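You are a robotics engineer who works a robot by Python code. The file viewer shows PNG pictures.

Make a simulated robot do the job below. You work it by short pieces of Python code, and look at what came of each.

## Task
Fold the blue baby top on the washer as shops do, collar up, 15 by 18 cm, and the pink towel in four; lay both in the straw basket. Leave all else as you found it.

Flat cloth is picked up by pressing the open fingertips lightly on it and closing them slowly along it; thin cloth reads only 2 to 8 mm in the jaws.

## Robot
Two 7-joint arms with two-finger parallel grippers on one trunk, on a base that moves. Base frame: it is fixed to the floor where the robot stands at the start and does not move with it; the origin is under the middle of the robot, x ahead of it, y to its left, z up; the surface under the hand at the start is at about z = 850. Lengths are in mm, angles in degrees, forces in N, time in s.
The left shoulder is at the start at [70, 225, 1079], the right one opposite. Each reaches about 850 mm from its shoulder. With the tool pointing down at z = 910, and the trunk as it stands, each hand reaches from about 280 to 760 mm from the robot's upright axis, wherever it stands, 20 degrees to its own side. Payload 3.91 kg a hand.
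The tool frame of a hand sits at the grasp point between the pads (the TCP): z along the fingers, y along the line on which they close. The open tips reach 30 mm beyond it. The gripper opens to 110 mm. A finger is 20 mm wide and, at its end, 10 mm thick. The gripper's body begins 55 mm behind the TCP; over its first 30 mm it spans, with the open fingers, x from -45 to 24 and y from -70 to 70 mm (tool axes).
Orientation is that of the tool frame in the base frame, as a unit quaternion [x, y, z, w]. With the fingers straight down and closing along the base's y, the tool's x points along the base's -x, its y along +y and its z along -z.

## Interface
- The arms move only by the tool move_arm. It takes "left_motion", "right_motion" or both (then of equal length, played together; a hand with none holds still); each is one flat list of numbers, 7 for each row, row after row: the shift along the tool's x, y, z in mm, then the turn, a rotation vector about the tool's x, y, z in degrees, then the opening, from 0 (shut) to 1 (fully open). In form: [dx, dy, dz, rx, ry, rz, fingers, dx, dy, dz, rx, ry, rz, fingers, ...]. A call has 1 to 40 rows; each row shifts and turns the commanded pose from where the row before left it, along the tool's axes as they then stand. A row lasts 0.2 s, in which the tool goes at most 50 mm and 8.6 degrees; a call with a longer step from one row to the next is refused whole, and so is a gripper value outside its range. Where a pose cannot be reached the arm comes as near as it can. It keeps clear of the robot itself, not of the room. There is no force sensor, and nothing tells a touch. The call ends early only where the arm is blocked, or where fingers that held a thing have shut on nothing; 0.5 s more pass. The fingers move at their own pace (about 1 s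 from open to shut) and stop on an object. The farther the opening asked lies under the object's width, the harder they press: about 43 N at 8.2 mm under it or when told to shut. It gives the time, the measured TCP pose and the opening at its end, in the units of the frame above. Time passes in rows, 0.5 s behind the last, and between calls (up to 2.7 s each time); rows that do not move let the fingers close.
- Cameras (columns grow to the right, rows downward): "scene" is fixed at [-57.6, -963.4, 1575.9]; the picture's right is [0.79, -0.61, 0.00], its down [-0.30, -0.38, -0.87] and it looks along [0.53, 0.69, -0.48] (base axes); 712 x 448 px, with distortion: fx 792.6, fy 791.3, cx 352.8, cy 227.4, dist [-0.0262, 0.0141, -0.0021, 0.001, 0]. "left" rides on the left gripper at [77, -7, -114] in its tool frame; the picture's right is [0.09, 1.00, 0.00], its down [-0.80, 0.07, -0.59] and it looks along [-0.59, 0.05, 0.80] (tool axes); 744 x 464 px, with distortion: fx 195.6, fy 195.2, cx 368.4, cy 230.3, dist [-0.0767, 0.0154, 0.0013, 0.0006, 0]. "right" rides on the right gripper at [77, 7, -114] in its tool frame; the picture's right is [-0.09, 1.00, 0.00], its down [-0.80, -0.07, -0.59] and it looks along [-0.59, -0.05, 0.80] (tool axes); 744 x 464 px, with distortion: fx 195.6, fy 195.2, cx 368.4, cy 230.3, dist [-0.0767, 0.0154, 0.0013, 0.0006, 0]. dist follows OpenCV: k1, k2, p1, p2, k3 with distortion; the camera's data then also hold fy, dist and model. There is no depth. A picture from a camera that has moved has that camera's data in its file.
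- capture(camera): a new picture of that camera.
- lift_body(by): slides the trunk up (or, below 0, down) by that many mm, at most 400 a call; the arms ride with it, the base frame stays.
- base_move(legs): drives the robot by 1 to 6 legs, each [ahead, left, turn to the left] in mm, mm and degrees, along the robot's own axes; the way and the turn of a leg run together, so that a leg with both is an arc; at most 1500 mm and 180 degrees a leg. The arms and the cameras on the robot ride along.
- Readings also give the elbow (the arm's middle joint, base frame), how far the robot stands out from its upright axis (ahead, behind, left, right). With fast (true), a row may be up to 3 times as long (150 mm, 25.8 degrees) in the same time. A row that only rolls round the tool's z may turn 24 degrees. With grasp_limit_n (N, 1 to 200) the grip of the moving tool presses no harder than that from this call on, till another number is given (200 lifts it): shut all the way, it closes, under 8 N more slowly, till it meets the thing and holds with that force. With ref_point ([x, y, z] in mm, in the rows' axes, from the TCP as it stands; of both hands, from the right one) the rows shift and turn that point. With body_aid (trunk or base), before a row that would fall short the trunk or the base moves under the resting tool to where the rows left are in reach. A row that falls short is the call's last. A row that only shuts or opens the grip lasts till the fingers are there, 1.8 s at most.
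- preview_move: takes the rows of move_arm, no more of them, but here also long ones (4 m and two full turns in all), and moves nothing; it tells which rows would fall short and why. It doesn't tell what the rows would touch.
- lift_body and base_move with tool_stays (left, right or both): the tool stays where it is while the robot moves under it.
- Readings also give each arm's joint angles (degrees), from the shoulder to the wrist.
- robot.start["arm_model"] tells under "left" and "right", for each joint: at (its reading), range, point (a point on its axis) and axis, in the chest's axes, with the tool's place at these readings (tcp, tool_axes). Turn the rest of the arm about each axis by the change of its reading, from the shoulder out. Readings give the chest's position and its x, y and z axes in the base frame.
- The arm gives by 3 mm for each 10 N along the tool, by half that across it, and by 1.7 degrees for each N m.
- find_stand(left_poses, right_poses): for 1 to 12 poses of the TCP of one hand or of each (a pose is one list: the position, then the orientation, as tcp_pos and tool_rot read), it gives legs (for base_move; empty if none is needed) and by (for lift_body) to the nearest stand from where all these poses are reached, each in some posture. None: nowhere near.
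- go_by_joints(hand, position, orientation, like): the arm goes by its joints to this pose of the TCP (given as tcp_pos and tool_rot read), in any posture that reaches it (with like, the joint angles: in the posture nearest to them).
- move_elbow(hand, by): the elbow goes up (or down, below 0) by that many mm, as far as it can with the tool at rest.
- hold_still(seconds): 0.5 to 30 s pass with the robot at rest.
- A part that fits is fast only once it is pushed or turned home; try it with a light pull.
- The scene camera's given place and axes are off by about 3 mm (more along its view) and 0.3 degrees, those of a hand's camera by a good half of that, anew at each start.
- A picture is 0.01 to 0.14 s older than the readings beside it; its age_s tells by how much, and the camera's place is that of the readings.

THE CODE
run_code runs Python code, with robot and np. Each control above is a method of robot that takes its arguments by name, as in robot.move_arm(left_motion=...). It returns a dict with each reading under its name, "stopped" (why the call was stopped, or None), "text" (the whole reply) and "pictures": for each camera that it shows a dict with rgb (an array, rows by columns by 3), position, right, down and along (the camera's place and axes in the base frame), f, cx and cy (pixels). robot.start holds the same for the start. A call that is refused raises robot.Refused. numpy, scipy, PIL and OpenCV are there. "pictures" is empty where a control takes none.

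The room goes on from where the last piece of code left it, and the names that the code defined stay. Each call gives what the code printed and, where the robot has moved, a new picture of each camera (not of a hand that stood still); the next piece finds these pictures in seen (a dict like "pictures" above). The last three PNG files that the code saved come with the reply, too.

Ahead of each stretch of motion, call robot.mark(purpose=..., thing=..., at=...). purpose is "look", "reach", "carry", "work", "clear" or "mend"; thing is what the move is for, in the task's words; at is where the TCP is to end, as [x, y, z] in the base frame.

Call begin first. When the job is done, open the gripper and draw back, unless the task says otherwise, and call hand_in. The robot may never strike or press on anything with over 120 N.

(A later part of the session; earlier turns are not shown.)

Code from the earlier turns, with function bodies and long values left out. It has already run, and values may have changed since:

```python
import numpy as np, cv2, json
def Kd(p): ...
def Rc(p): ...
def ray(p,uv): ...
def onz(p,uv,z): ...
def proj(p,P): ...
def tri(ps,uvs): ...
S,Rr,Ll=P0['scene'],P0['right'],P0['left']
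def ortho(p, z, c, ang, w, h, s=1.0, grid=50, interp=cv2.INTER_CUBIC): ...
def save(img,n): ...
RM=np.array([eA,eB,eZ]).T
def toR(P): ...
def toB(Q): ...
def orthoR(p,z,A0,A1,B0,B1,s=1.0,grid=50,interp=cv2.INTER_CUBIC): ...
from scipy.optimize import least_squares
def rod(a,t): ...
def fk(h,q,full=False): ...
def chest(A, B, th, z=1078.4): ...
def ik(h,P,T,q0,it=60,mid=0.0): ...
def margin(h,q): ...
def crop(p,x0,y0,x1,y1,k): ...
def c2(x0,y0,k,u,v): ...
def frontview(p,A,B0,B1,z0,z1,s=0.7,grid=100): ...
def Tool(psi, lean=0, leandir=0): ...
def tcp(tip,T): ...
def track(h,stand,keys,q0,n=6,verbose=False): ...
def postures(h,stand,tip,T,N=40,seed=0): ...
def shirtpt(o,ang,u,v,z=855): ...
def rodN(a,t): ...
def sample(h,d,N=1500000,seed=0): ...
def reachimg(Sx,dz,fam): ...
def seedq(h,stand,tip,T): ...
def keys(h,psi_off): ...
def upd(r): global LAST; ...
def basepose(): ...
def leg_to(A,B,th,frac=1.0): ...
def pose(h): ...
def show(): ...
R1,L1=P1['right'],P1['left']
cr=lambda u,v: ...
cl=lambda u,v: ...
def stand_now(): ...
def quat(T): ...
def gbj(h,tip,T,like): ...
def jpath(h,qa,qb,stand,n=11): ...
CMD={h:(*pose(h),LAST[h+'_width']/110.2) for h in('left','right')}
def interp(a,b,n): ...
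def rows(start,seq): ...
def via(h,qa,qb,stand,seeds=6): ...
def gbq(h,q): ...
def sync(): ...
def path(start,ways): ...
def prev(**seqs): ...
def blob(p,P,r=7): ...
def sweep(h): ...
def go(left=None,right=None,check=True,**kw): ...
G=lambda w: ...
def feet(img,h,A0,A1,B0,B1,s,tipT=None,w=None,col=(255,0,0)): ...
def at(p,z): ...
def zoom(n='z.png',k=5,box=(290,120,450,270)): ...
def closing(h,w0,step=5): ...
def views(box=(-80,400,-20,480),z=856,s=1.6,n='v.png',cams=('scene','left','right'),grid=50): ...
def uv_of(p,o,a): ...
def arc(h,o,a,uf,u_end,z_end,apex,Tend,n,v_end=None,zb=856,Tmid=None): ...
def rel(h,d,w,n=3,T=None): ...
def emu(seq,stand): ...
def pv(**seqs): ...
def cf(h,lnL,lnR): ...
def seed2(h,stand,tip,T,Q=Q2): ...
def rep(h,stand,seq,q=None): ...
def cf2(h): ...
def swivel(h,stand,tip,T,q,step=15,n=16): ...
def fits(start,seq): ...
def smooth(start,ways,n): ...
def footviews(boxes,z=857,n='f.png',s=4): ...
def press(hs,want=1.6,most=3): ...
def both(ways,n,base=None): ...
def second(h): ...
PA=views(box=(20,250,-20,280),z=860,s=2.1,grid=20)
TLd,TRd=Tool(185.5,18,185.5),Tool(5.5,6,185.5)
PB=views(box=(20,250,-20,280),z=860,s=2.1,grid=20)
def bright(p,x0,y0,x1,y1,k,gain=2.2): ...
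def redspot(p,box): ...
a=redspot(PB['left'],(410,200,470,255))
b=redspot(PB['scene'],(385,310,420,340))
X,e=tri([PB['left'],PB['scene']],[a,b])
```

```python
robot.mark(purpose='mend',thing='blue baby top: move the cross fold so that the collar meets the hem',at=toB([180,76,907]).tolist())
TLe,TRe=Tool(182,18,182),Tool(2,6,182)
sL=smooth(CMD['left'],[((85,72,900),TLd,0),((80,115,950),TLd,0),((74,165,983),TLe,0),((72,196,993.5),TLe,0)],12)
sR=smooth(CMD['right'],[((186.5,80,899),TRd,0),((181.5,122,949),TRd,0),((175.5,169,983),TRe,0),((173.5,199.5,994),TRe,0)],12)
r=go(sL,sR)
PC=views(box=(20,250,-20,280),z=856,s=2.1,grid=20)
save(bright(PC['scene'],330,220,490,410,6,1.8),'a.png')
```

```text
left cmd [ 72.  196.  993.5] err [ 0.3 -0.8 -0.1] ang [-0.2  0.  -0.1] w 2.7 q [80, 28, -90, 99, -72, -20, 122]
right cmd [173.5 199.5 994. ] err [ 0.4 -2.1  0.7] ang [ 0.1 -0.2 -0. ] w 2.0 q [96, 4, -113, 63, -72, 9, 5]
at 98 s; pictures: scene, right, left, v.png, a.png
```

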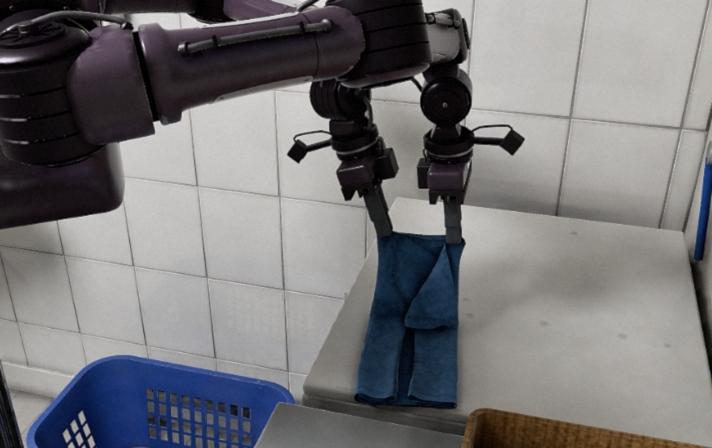

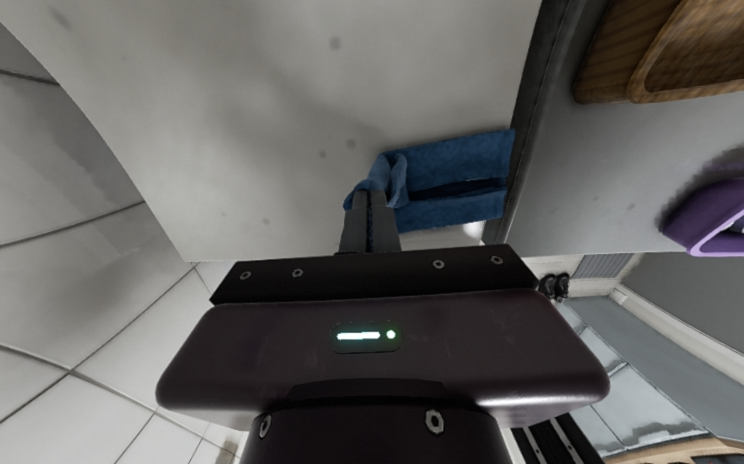

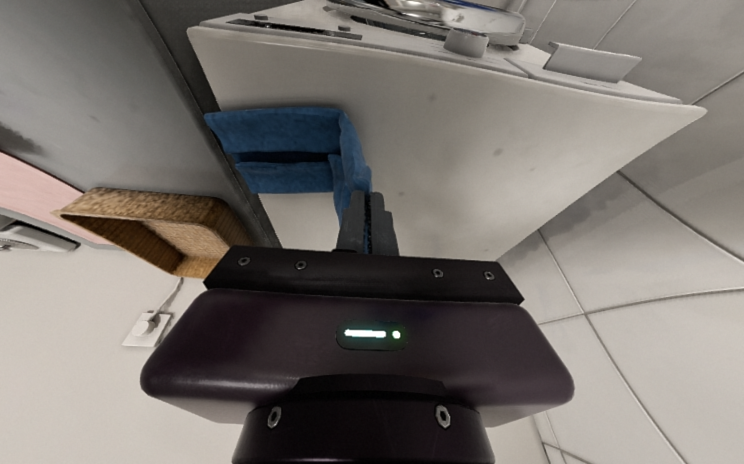

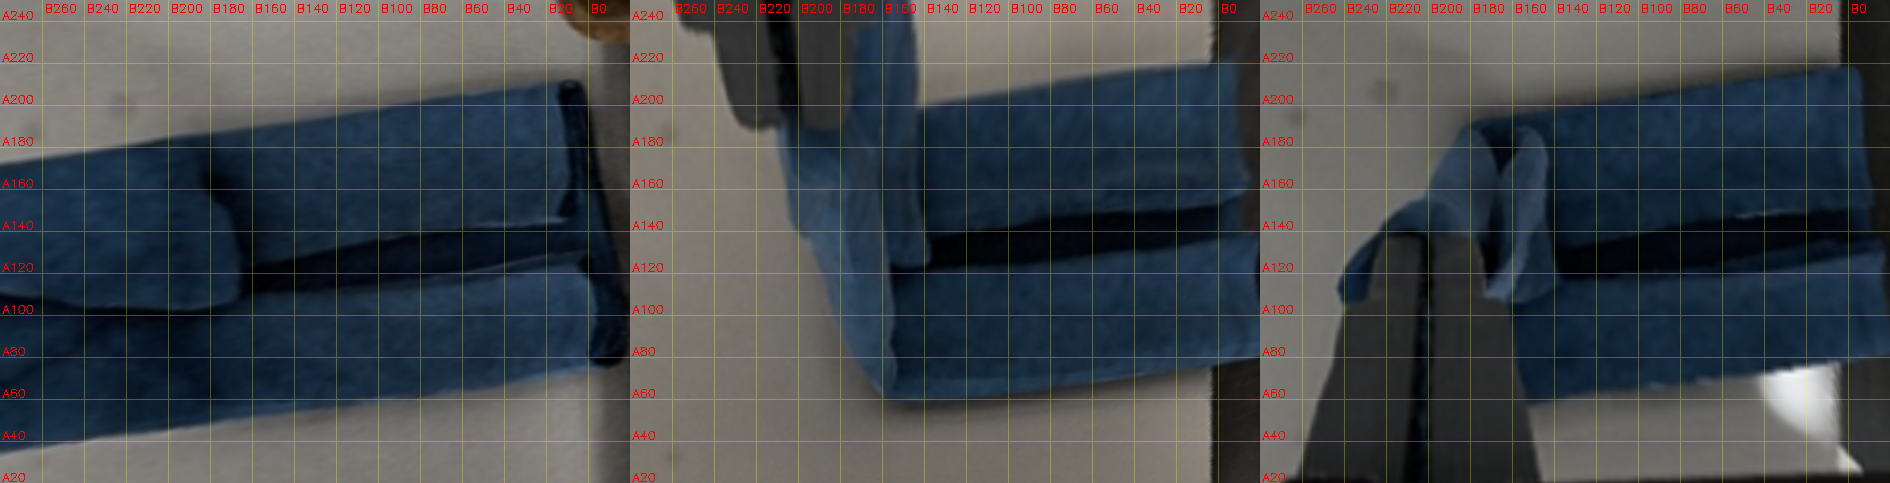

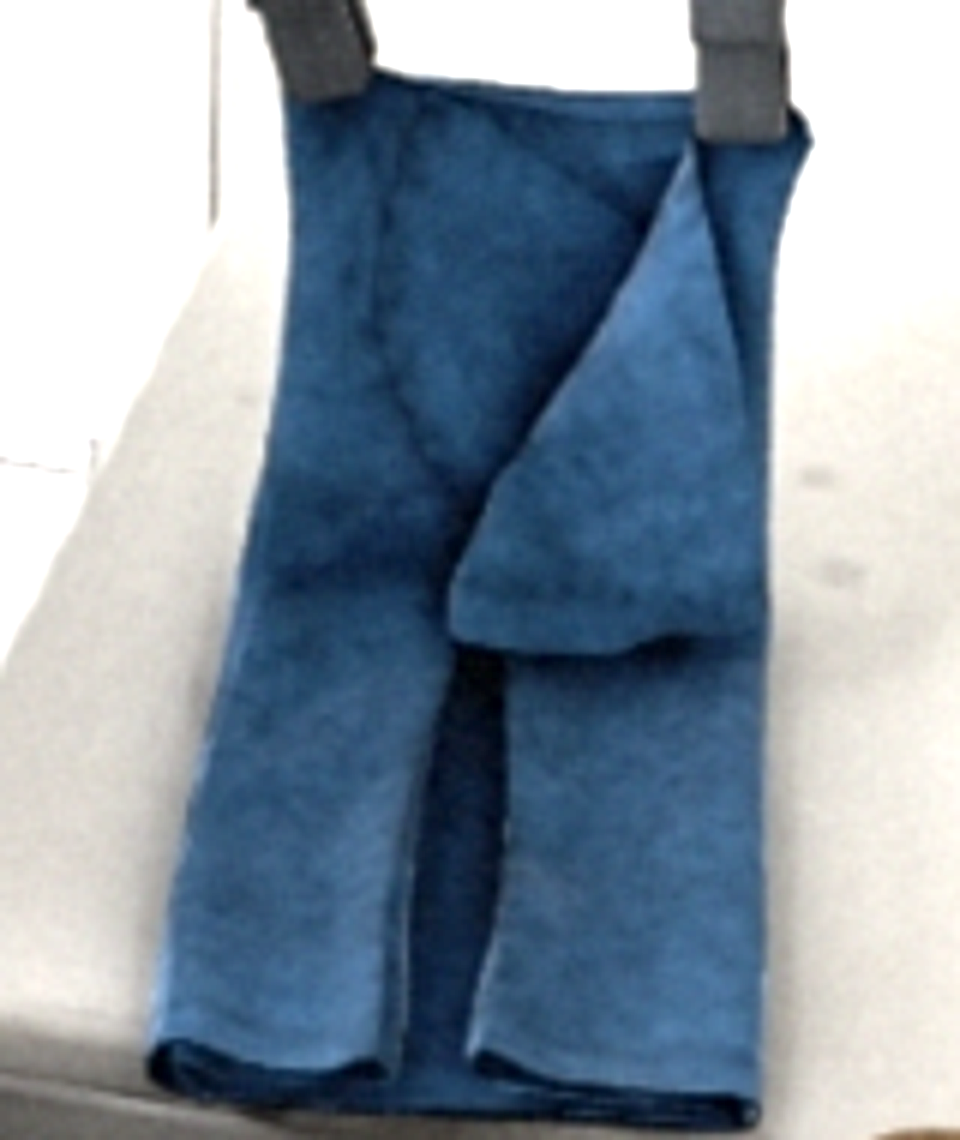

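```python
TLe,TRe=Tool(181,20,181),Tool(1,8,181)
sL=smooth(CMD['left'],[((66,235,996),TLe,0),((64,264,997),TLe,0)],6); sR=smooth(CMD['right'],[((167.5,236,996),TRe,0),((165.5,264,997),TRe,0)],6)
r=go(sL,sR)
PC=views(box=(20,250,-20,280),z=856,s=2.1,grid=20)
```

```text
left cmd [ 64. 264. 997.] err [-0.5 -0.7 -0.6] ang [-0.1  0.1 -0.3] w 2.7 q [79, 37, -88, 99, -67, -17, 110]
right cmd [165.5 264.  997. ] err [-0.  -1.6  1. ] ang [ 0.1 -0.3 -0.3] w 2.0 q [93, -13, -118, 38, -74, 16, 0]
at 101 s; pictures: scene, right, left, v.png
```

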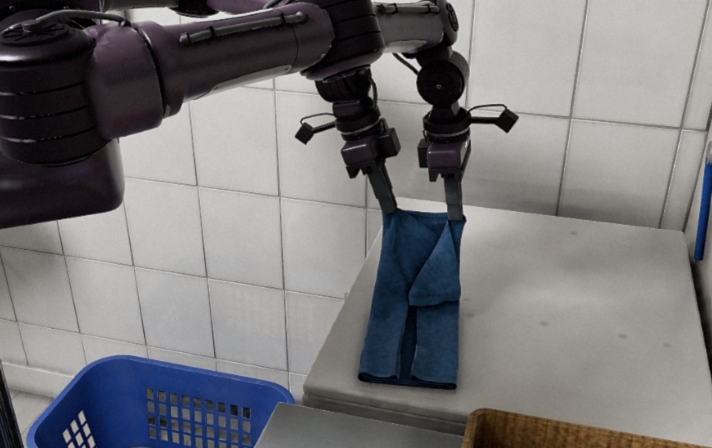

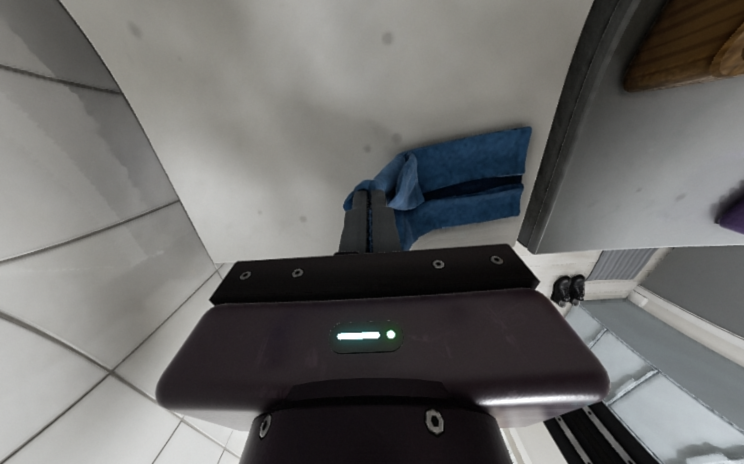

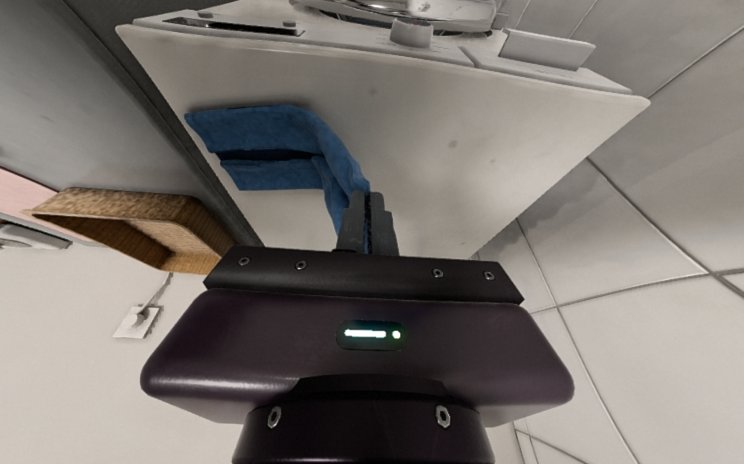

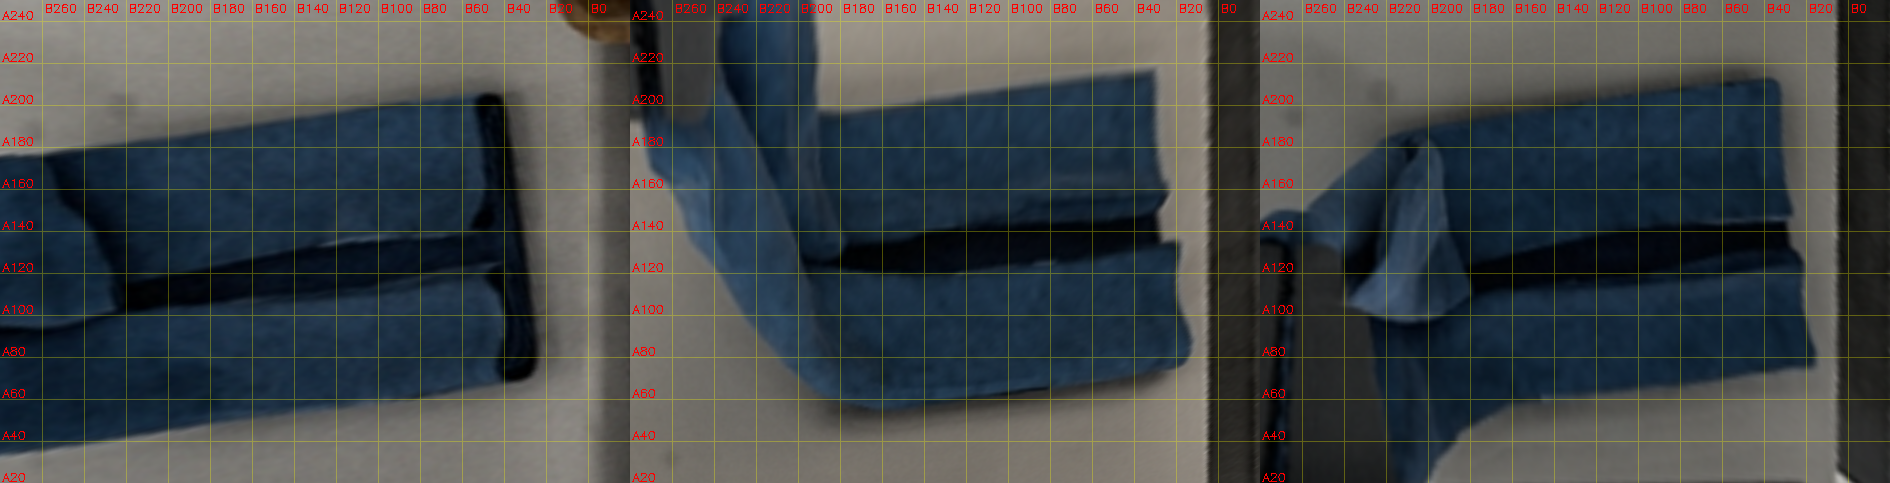

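```python
o4=np.array([142.5,27.5]);a4=97.1
TLf,TRf=Tool(187.1,18,187.1),Tool(7.1,6,187.1)
W=[(200,1001),(168,1002),(143,995),(103,955),(70,912),(54,886)]
sL=smooth(CMD['left'],[(shirtpt(o4,a4,-51,v,z+0.5),TLf,0) for v,z in W],18)
sR=smooth(CMD['right'],[(shirtpt(o4,a4,50.5,v+1,z),TRf,0) for v,z in W],18)
r=go(sL,sR)
PD=views(box=(20,250,-20,280),z=860,s=2.1,grid=20)
save(bright(PD['scene'],340,280,480,410,8,1.8),'a.png')
```

```text
left cmd [ 85.2  74.8 886.5] err [-1.1 -1.1 -0.5] ang [-0.2  0.1 -0.4] w 2.7 q [70, 8, -101, 88, -62, -32, 134]
right cmd [185.8  88.3 886. ] err [-1.2 -1.   1.3] ang [ 0.3 -0.1 -0.2] w 2.0 q [88, 22, -119, 82, -60, -4, 0]
at 107 s; pictures: scene, right, left, v.png, a.png
```

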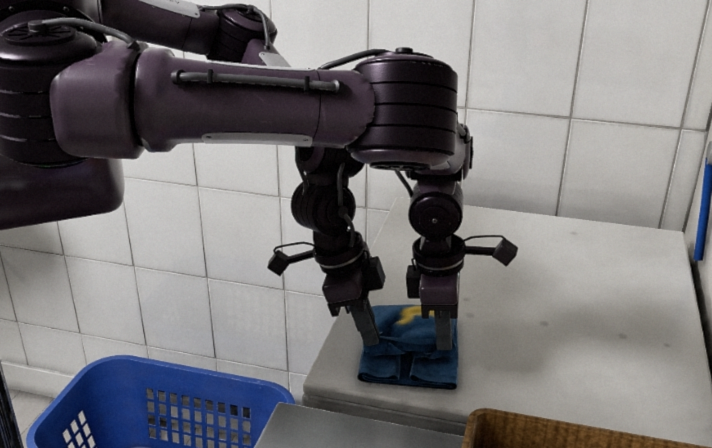

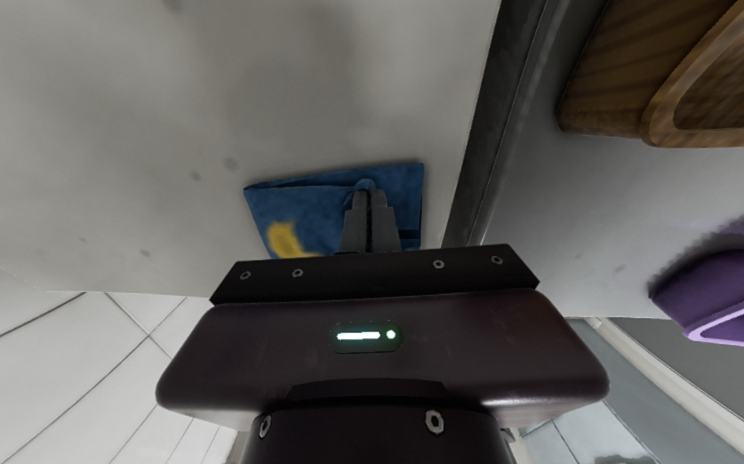

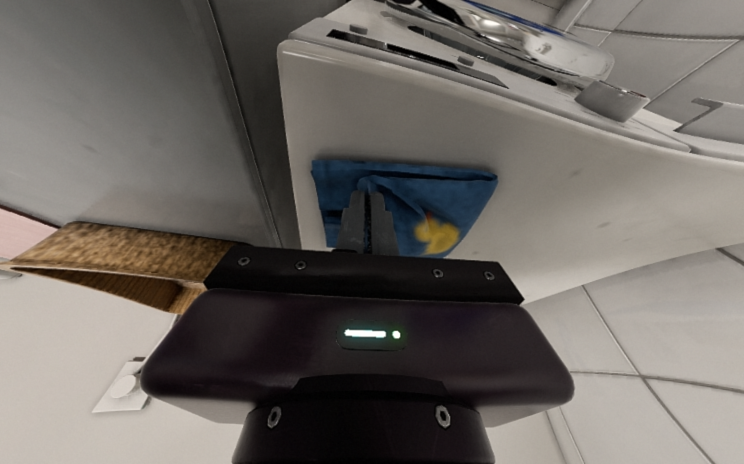

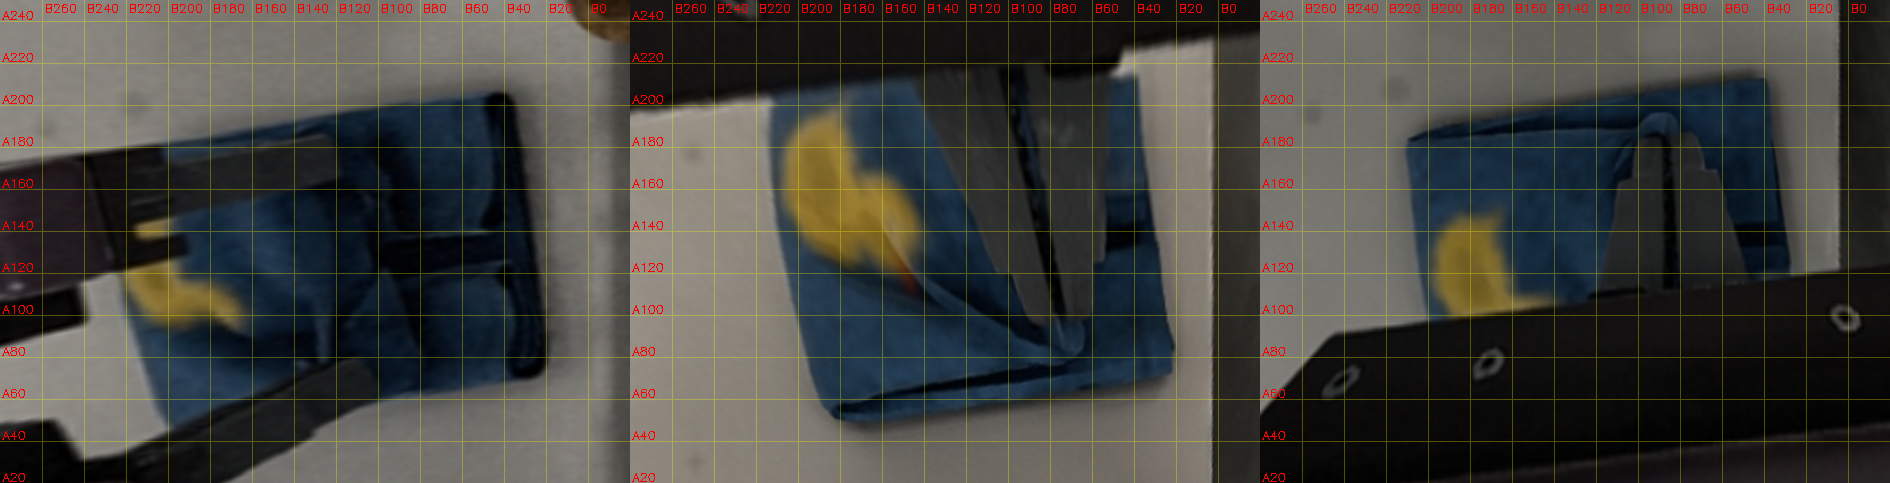

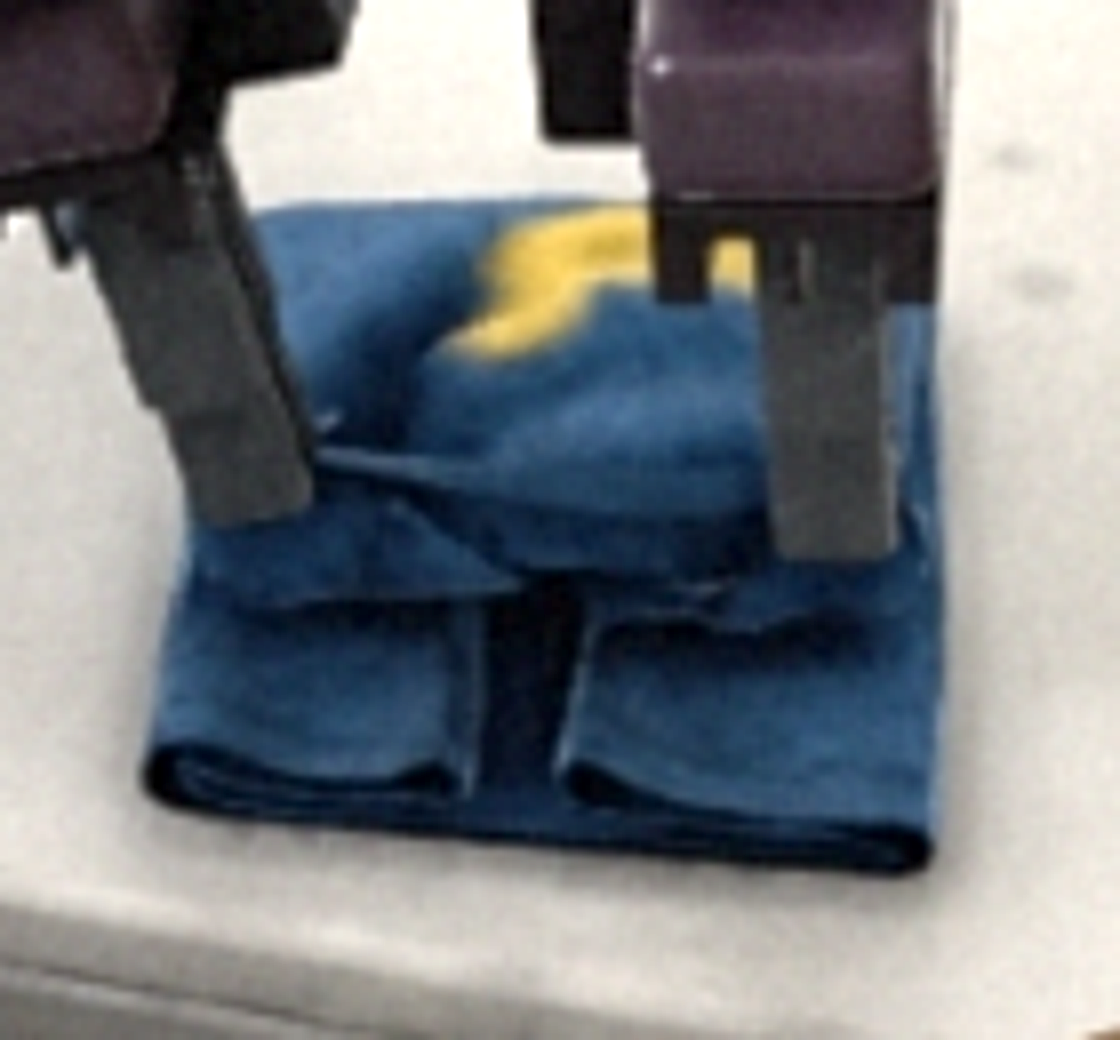

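```python
robot.mark(purpose='work',thing='blue baby top: let go and stroke the collar flat',at=toB(shirtpt(o4,a4,50.5,-25,905)).tolist())
sL=path(CMD['left'],[(shirtpt(o4,a4,-51,48,880),TLf,0,2),(shirtpt(o4,a4,-51,34,880),TLf,G(32),3)])
sR=path(CMD['right'],[(shirtpt(o4,a4,50.5,49,878),TRf,0,2),(shirtpt(o4,a4,50.5,35,878),TRf,G(32),3)])
r=go(sL,sR)
PD=views(box=(20,250,-20,280),z=864,s=2.1,grid=20)
save(bright(PD['scene'],340,280,480,410,8,1.8),'a.png')
save(np.hstack([bright(PD['left'],290,140,450,270,5,1.8),bright(PD['right'],290,140,450,270,5,1.8)]),'z.png')
```

```text
left cmd [ 87.7  54.9 880. ] err [-0.7 -1.3 -0.5] ang [-0.1 -0.  -0.1] w 32.3 q [69, 4, -101, 86, -62, -34, 135]
right cmd [188.3  68.5 878. ] err [-0.9 -1.3  0.4] ang [ 0.3 -0.1 -0.1] w 32.0 q [88, 26, -120, 84, -58, -5, -1]
at 110 s; pictures: scene, right, left, v.png, a.png, z.png
```

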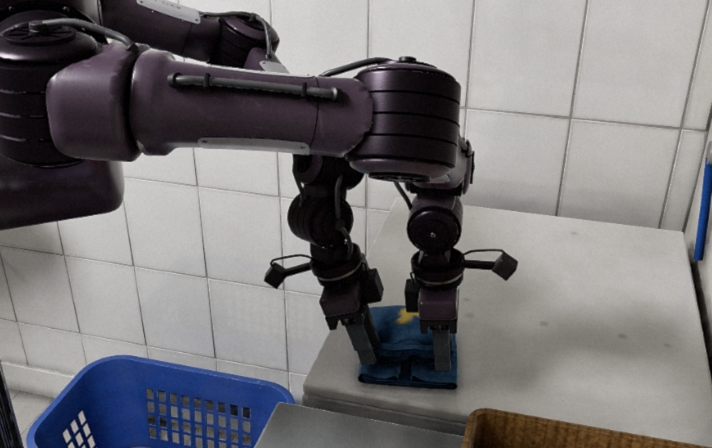

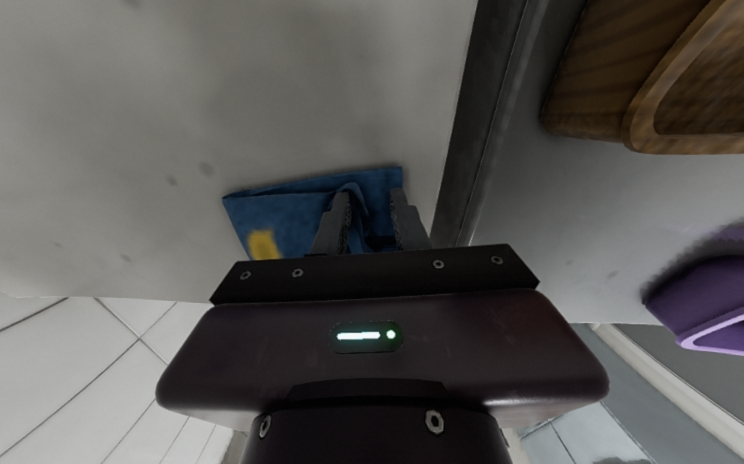

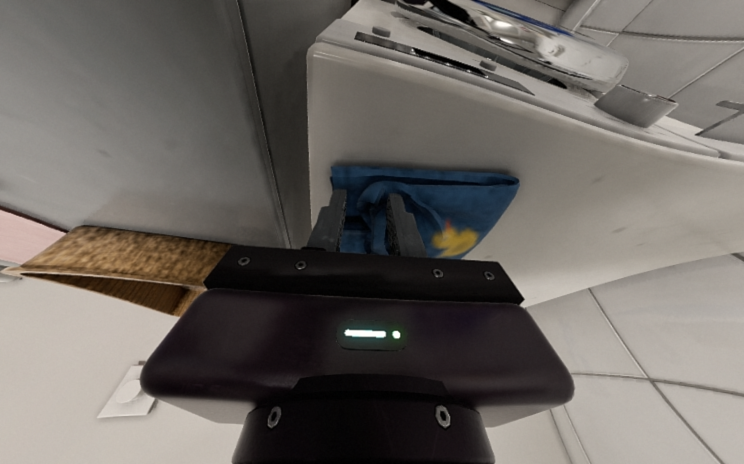

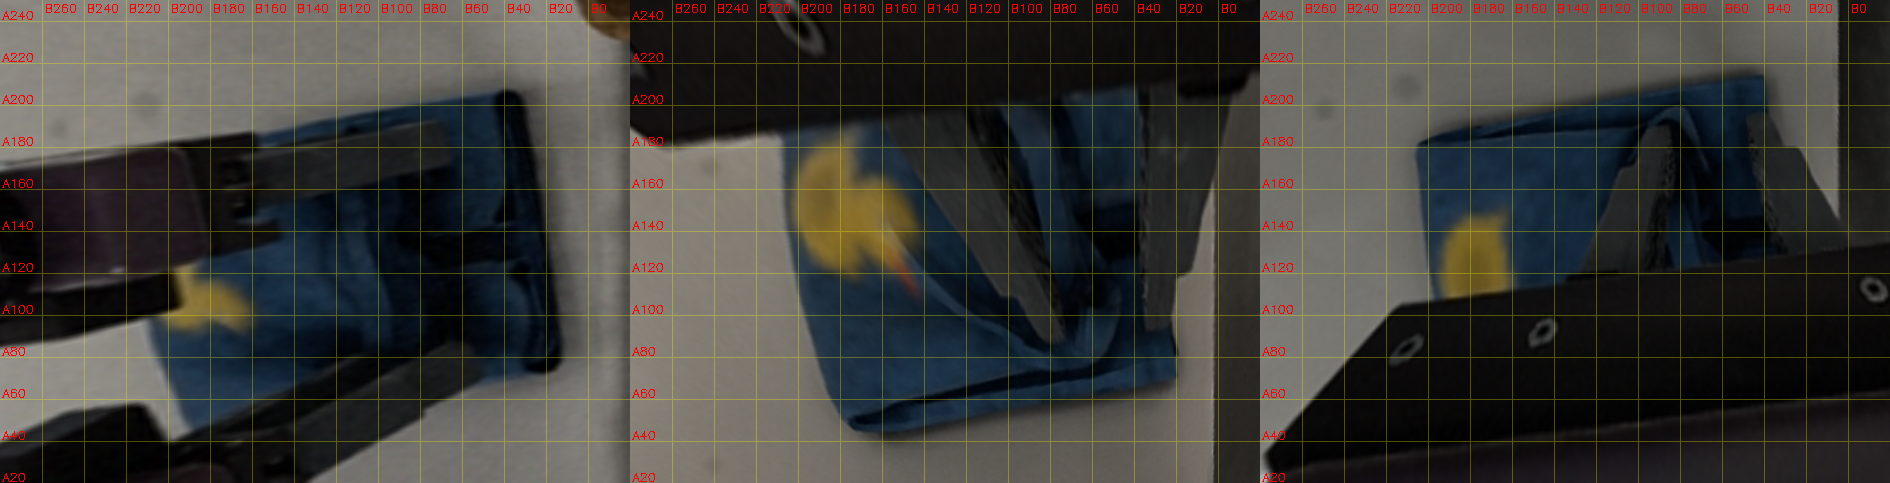

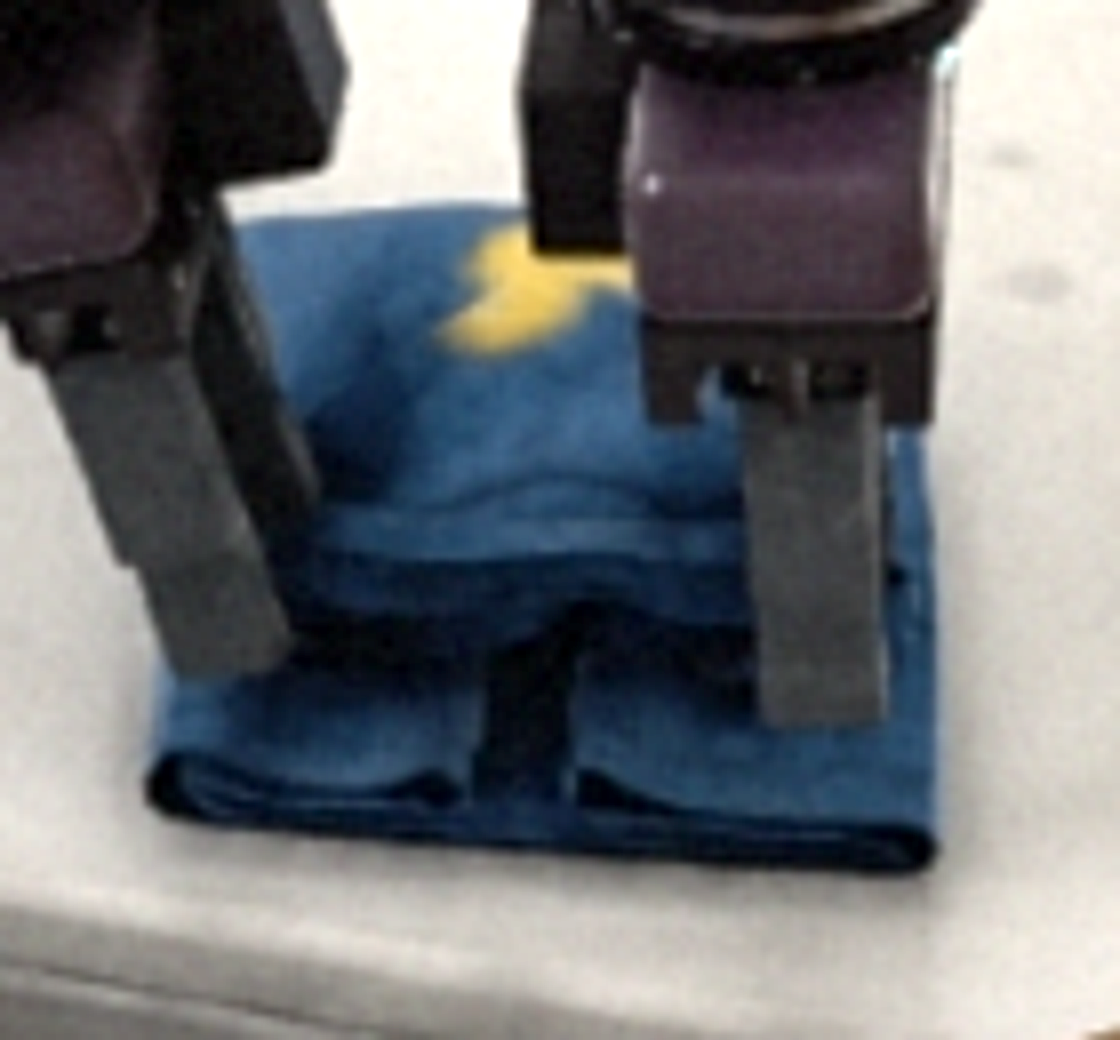

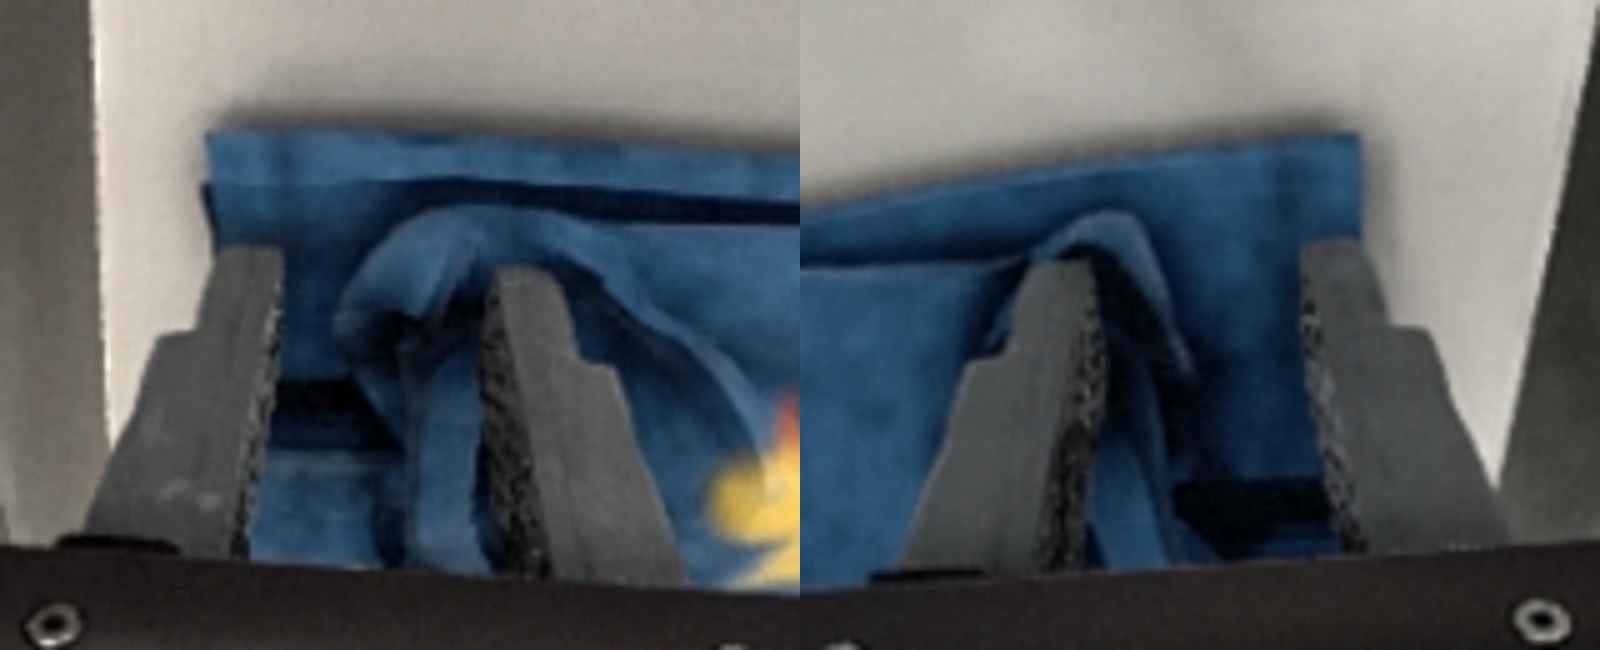

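```python
sL=smooth(CMD['left'],[(shirtpt(o4,a4,-49,28,876),TLf,G(32)),(shirtpt(o4,a4,-47,-22,874.5),TLf,G(32)),(shirtpt(o4,a4,-47,-40,900),TLf,G(32))],9)
sR=smooth(CMD['right'],[(shirtpt(o4,a4,49,29,874),TRf,G(32)),(shirtpt(o4,a4,48,-21,872.5),TRf,G(32)),(shirtpt(o4,a4,50,-39,900),TRf,G(32))],9)
r=go(sL,sR)
PD=views(box=(20,250,-20,280),z=864,s=2.1,grid=20)
save(bright(PD['scene'],340,280,480,410,8,1.8),'a.png')
save(np.hstack([bright(PD['left'],350,130,560,270,4,1.8),bright(PD['right'],170,130,380,270,4,1.8)]),'z.png')
```

```text
left cmd [100.8 -18.  900. ] err [-1.1 -2.6 -0.2] ang [-0.1 -0.  -0.1] w 32.3 q [67, -8, -98, 79, -69, -36, 141]
right cmd [196.9  -5.  900. ] err [-1.1 -1.6 -0.3] ang [ 0.4 -0.  -0.2] w 32.0 q [93, 39, -123, 98, -58, -8, -3]
at 114 s; pictures: scene, right, left, v.png, a.png, z.png
```

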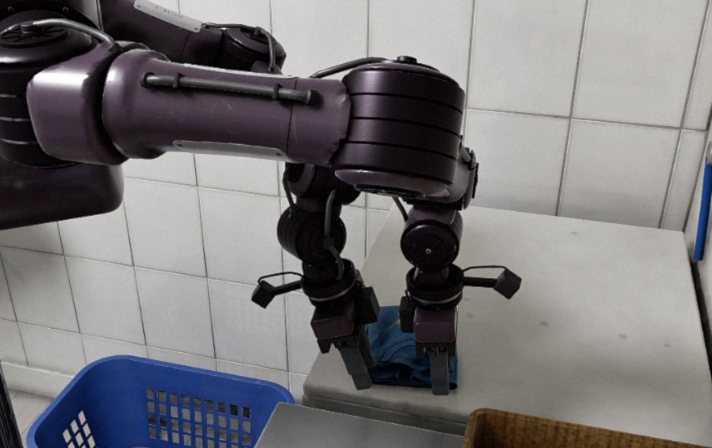

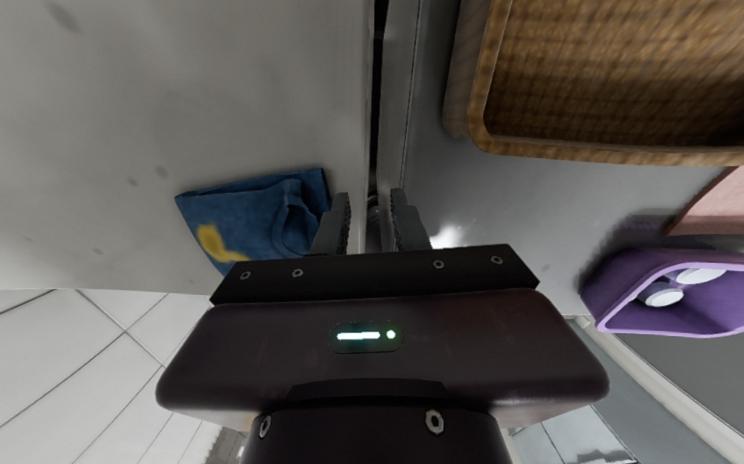

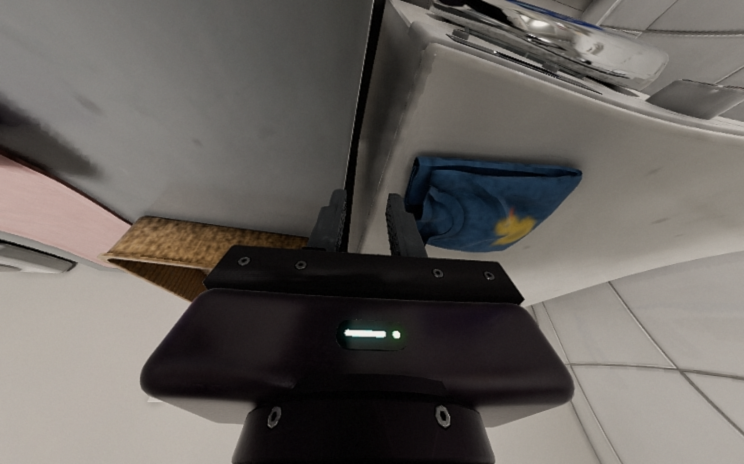

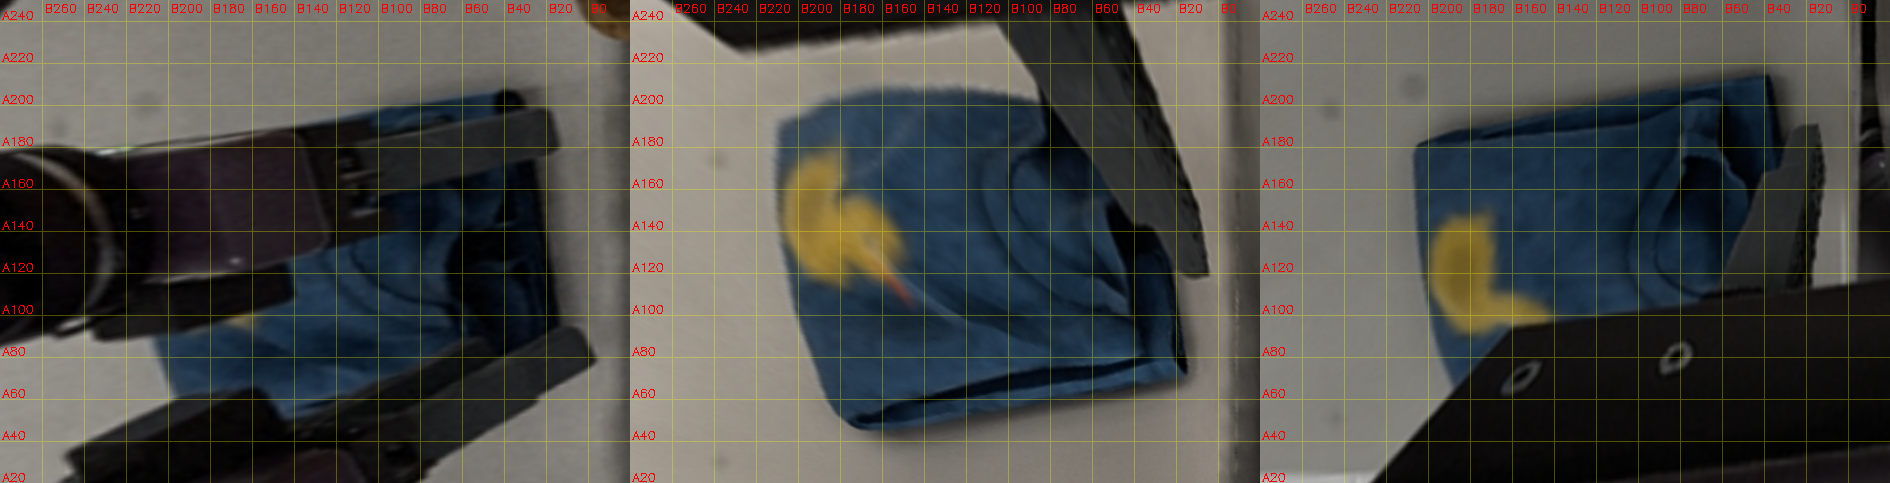

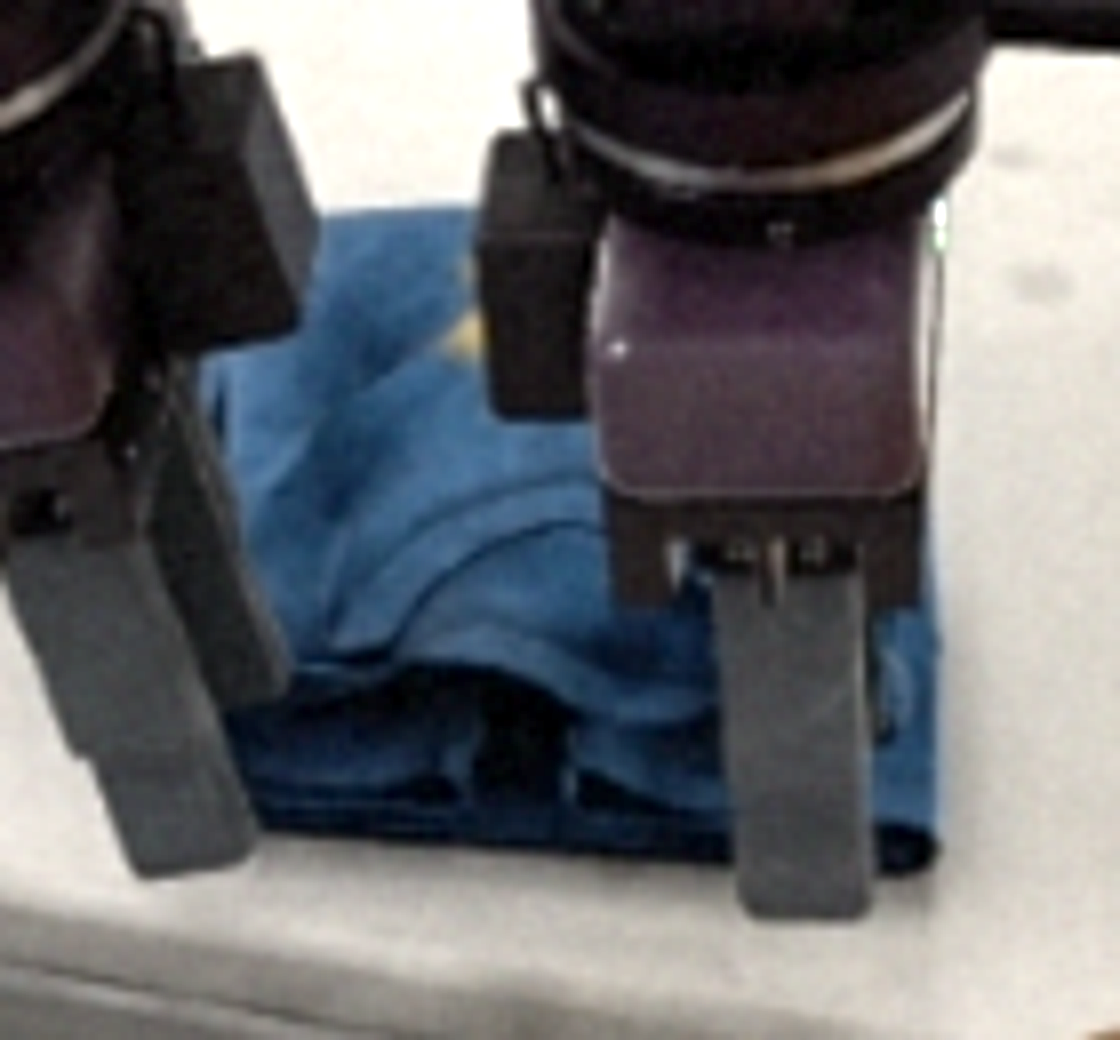

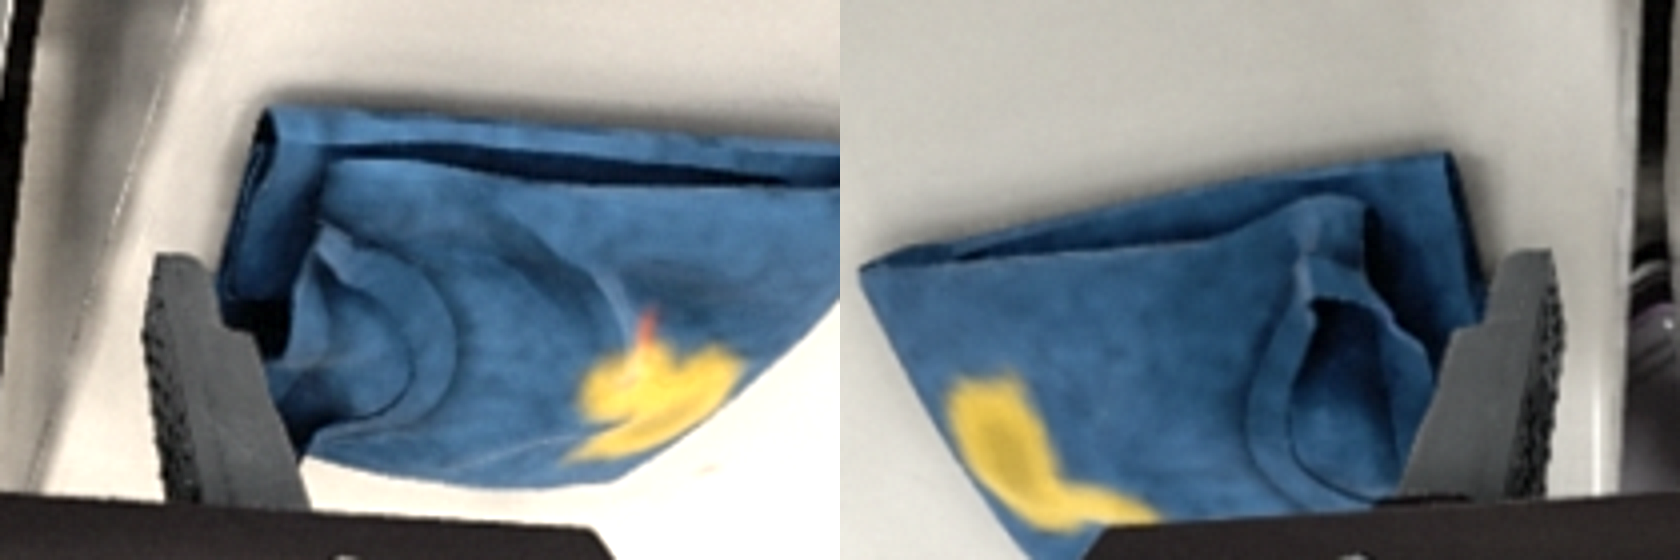

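```python
zl=lambda u,v:c2(350,130,4,u,v); zr=lambda u,v:c2(170,130,4,u-840,v); zs=lambda u,v:c2(340,280,8,u,v)
for n,ps,uv in [('far neck point',('left','right'),[zl(313,432),zr(1308,305)]),('duck tail',('left','right'),[zl(563,462),zr(1010,378)]),('front collar mid',('left','right'),[zl(455,350),zr(1248,440)]),
   ('front collar mid',('scene','right'),[zs(560,482),zr(1248,440)]),('far hem corner',('scene','right'),[zs(937,850),zr(1450,152)]),('near fold corner',('scene','left'),[zs(205,225),(582,172)])]:
    X,e=tri([PD[c] for c in ps],uv); print(n,toR(X).round(0),e)
print(toR(onz(PD['left'],[(417,156),(581,170),(582,174)],857)).round(0),toR(onz(PD['right'],[(322.5,168),(175,196.5)],860)).round(0))
```

```text
far neck point [177.  75. 871.] [0.2, 0.2]
duck tail [159. 154. 882.] [0.7, 0.7]
front collar mid [133. 101. 867.] [1.3, 1.3]
front collar mid [131. 103. 875.] [5.7, 5.7]
far hem corner [211.  39. 864.] [3.5, 3.5]
near fold corner [ 44. 168. 873.] [3.7, 3.7]
[[ 75.  18. 857.]
 [ 48. 181. 857.]
 [ 52. 187. 857.]] [[213.  39. 860.]
 [180. 209. 860.]]
at 114 s; pictures: none, as the robot has not moved
```

```python
pts=[c2(90,0,4,u,v) for u,v in((555,2),(610,72),(660,145),(700,215),(720,265),(718,298))]
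for A in(-45,-60,-75):
    v=ray(Ll,pts)@RM; o=toR(Ll['position']); Q=o+v*((A-o[0])/v[:,0])[:,None]
    f=least_squares(lambda x:np.hypot(Q[:,1]+341,Q[:,2]-x[0])-x[1],[500,230]); print(A,Q[:,1:].round(0).tolist(),'zc,r',f.x.round(0),'bottom',round(f.x[0]-f.x[1]),'res',np.abs(f.fun).max().round(1))
save(np.hstack([orthoR(R1,927,200,560,-380,-20,2,20),orthoR(R1,860,200,560,-380,-20,2,20)]),'a.png')
save(np.hstack([orthoR(Rr,927,200,560,-380,-20,2,20),orthoR(Rr,860,200,560,-380,-20,2,20)]),'b.png')
save(np.hstack([orthoR(R1,855,100,560,-660,-300,2,20),orthoR(L1,855,100,560,-660,-300,2,20)]),'c.png')
```

```text
-45 [[-398.0, 237.0], [-355.0, 220.0], [-296.0, 223.0], [-232.0, 250.0], [-182.0, 292.0], [-148.0, 355.0]] zc,r [429. 208.] bottom 221 res 7.3
-60 [[-370.0, 292.0], [-329.0, 276.0], [-274.0, 279.0], [-213.0, 304.0], [-167.0, 344.0], [-134.0, 403.0]] zc,r [517. 241.] bottom 276 res 13.8
-75 [[-341.0, 347.0], [-303.0, 332.0], [-252.0, 335.0], [-195.0, 358.0], [-151.0, 396.0], [-121.0, 451.0]] zc,r [607. 278.] bottom 329 res 17.4
at 114 s; pictures: a.png, b.png, c.png
```

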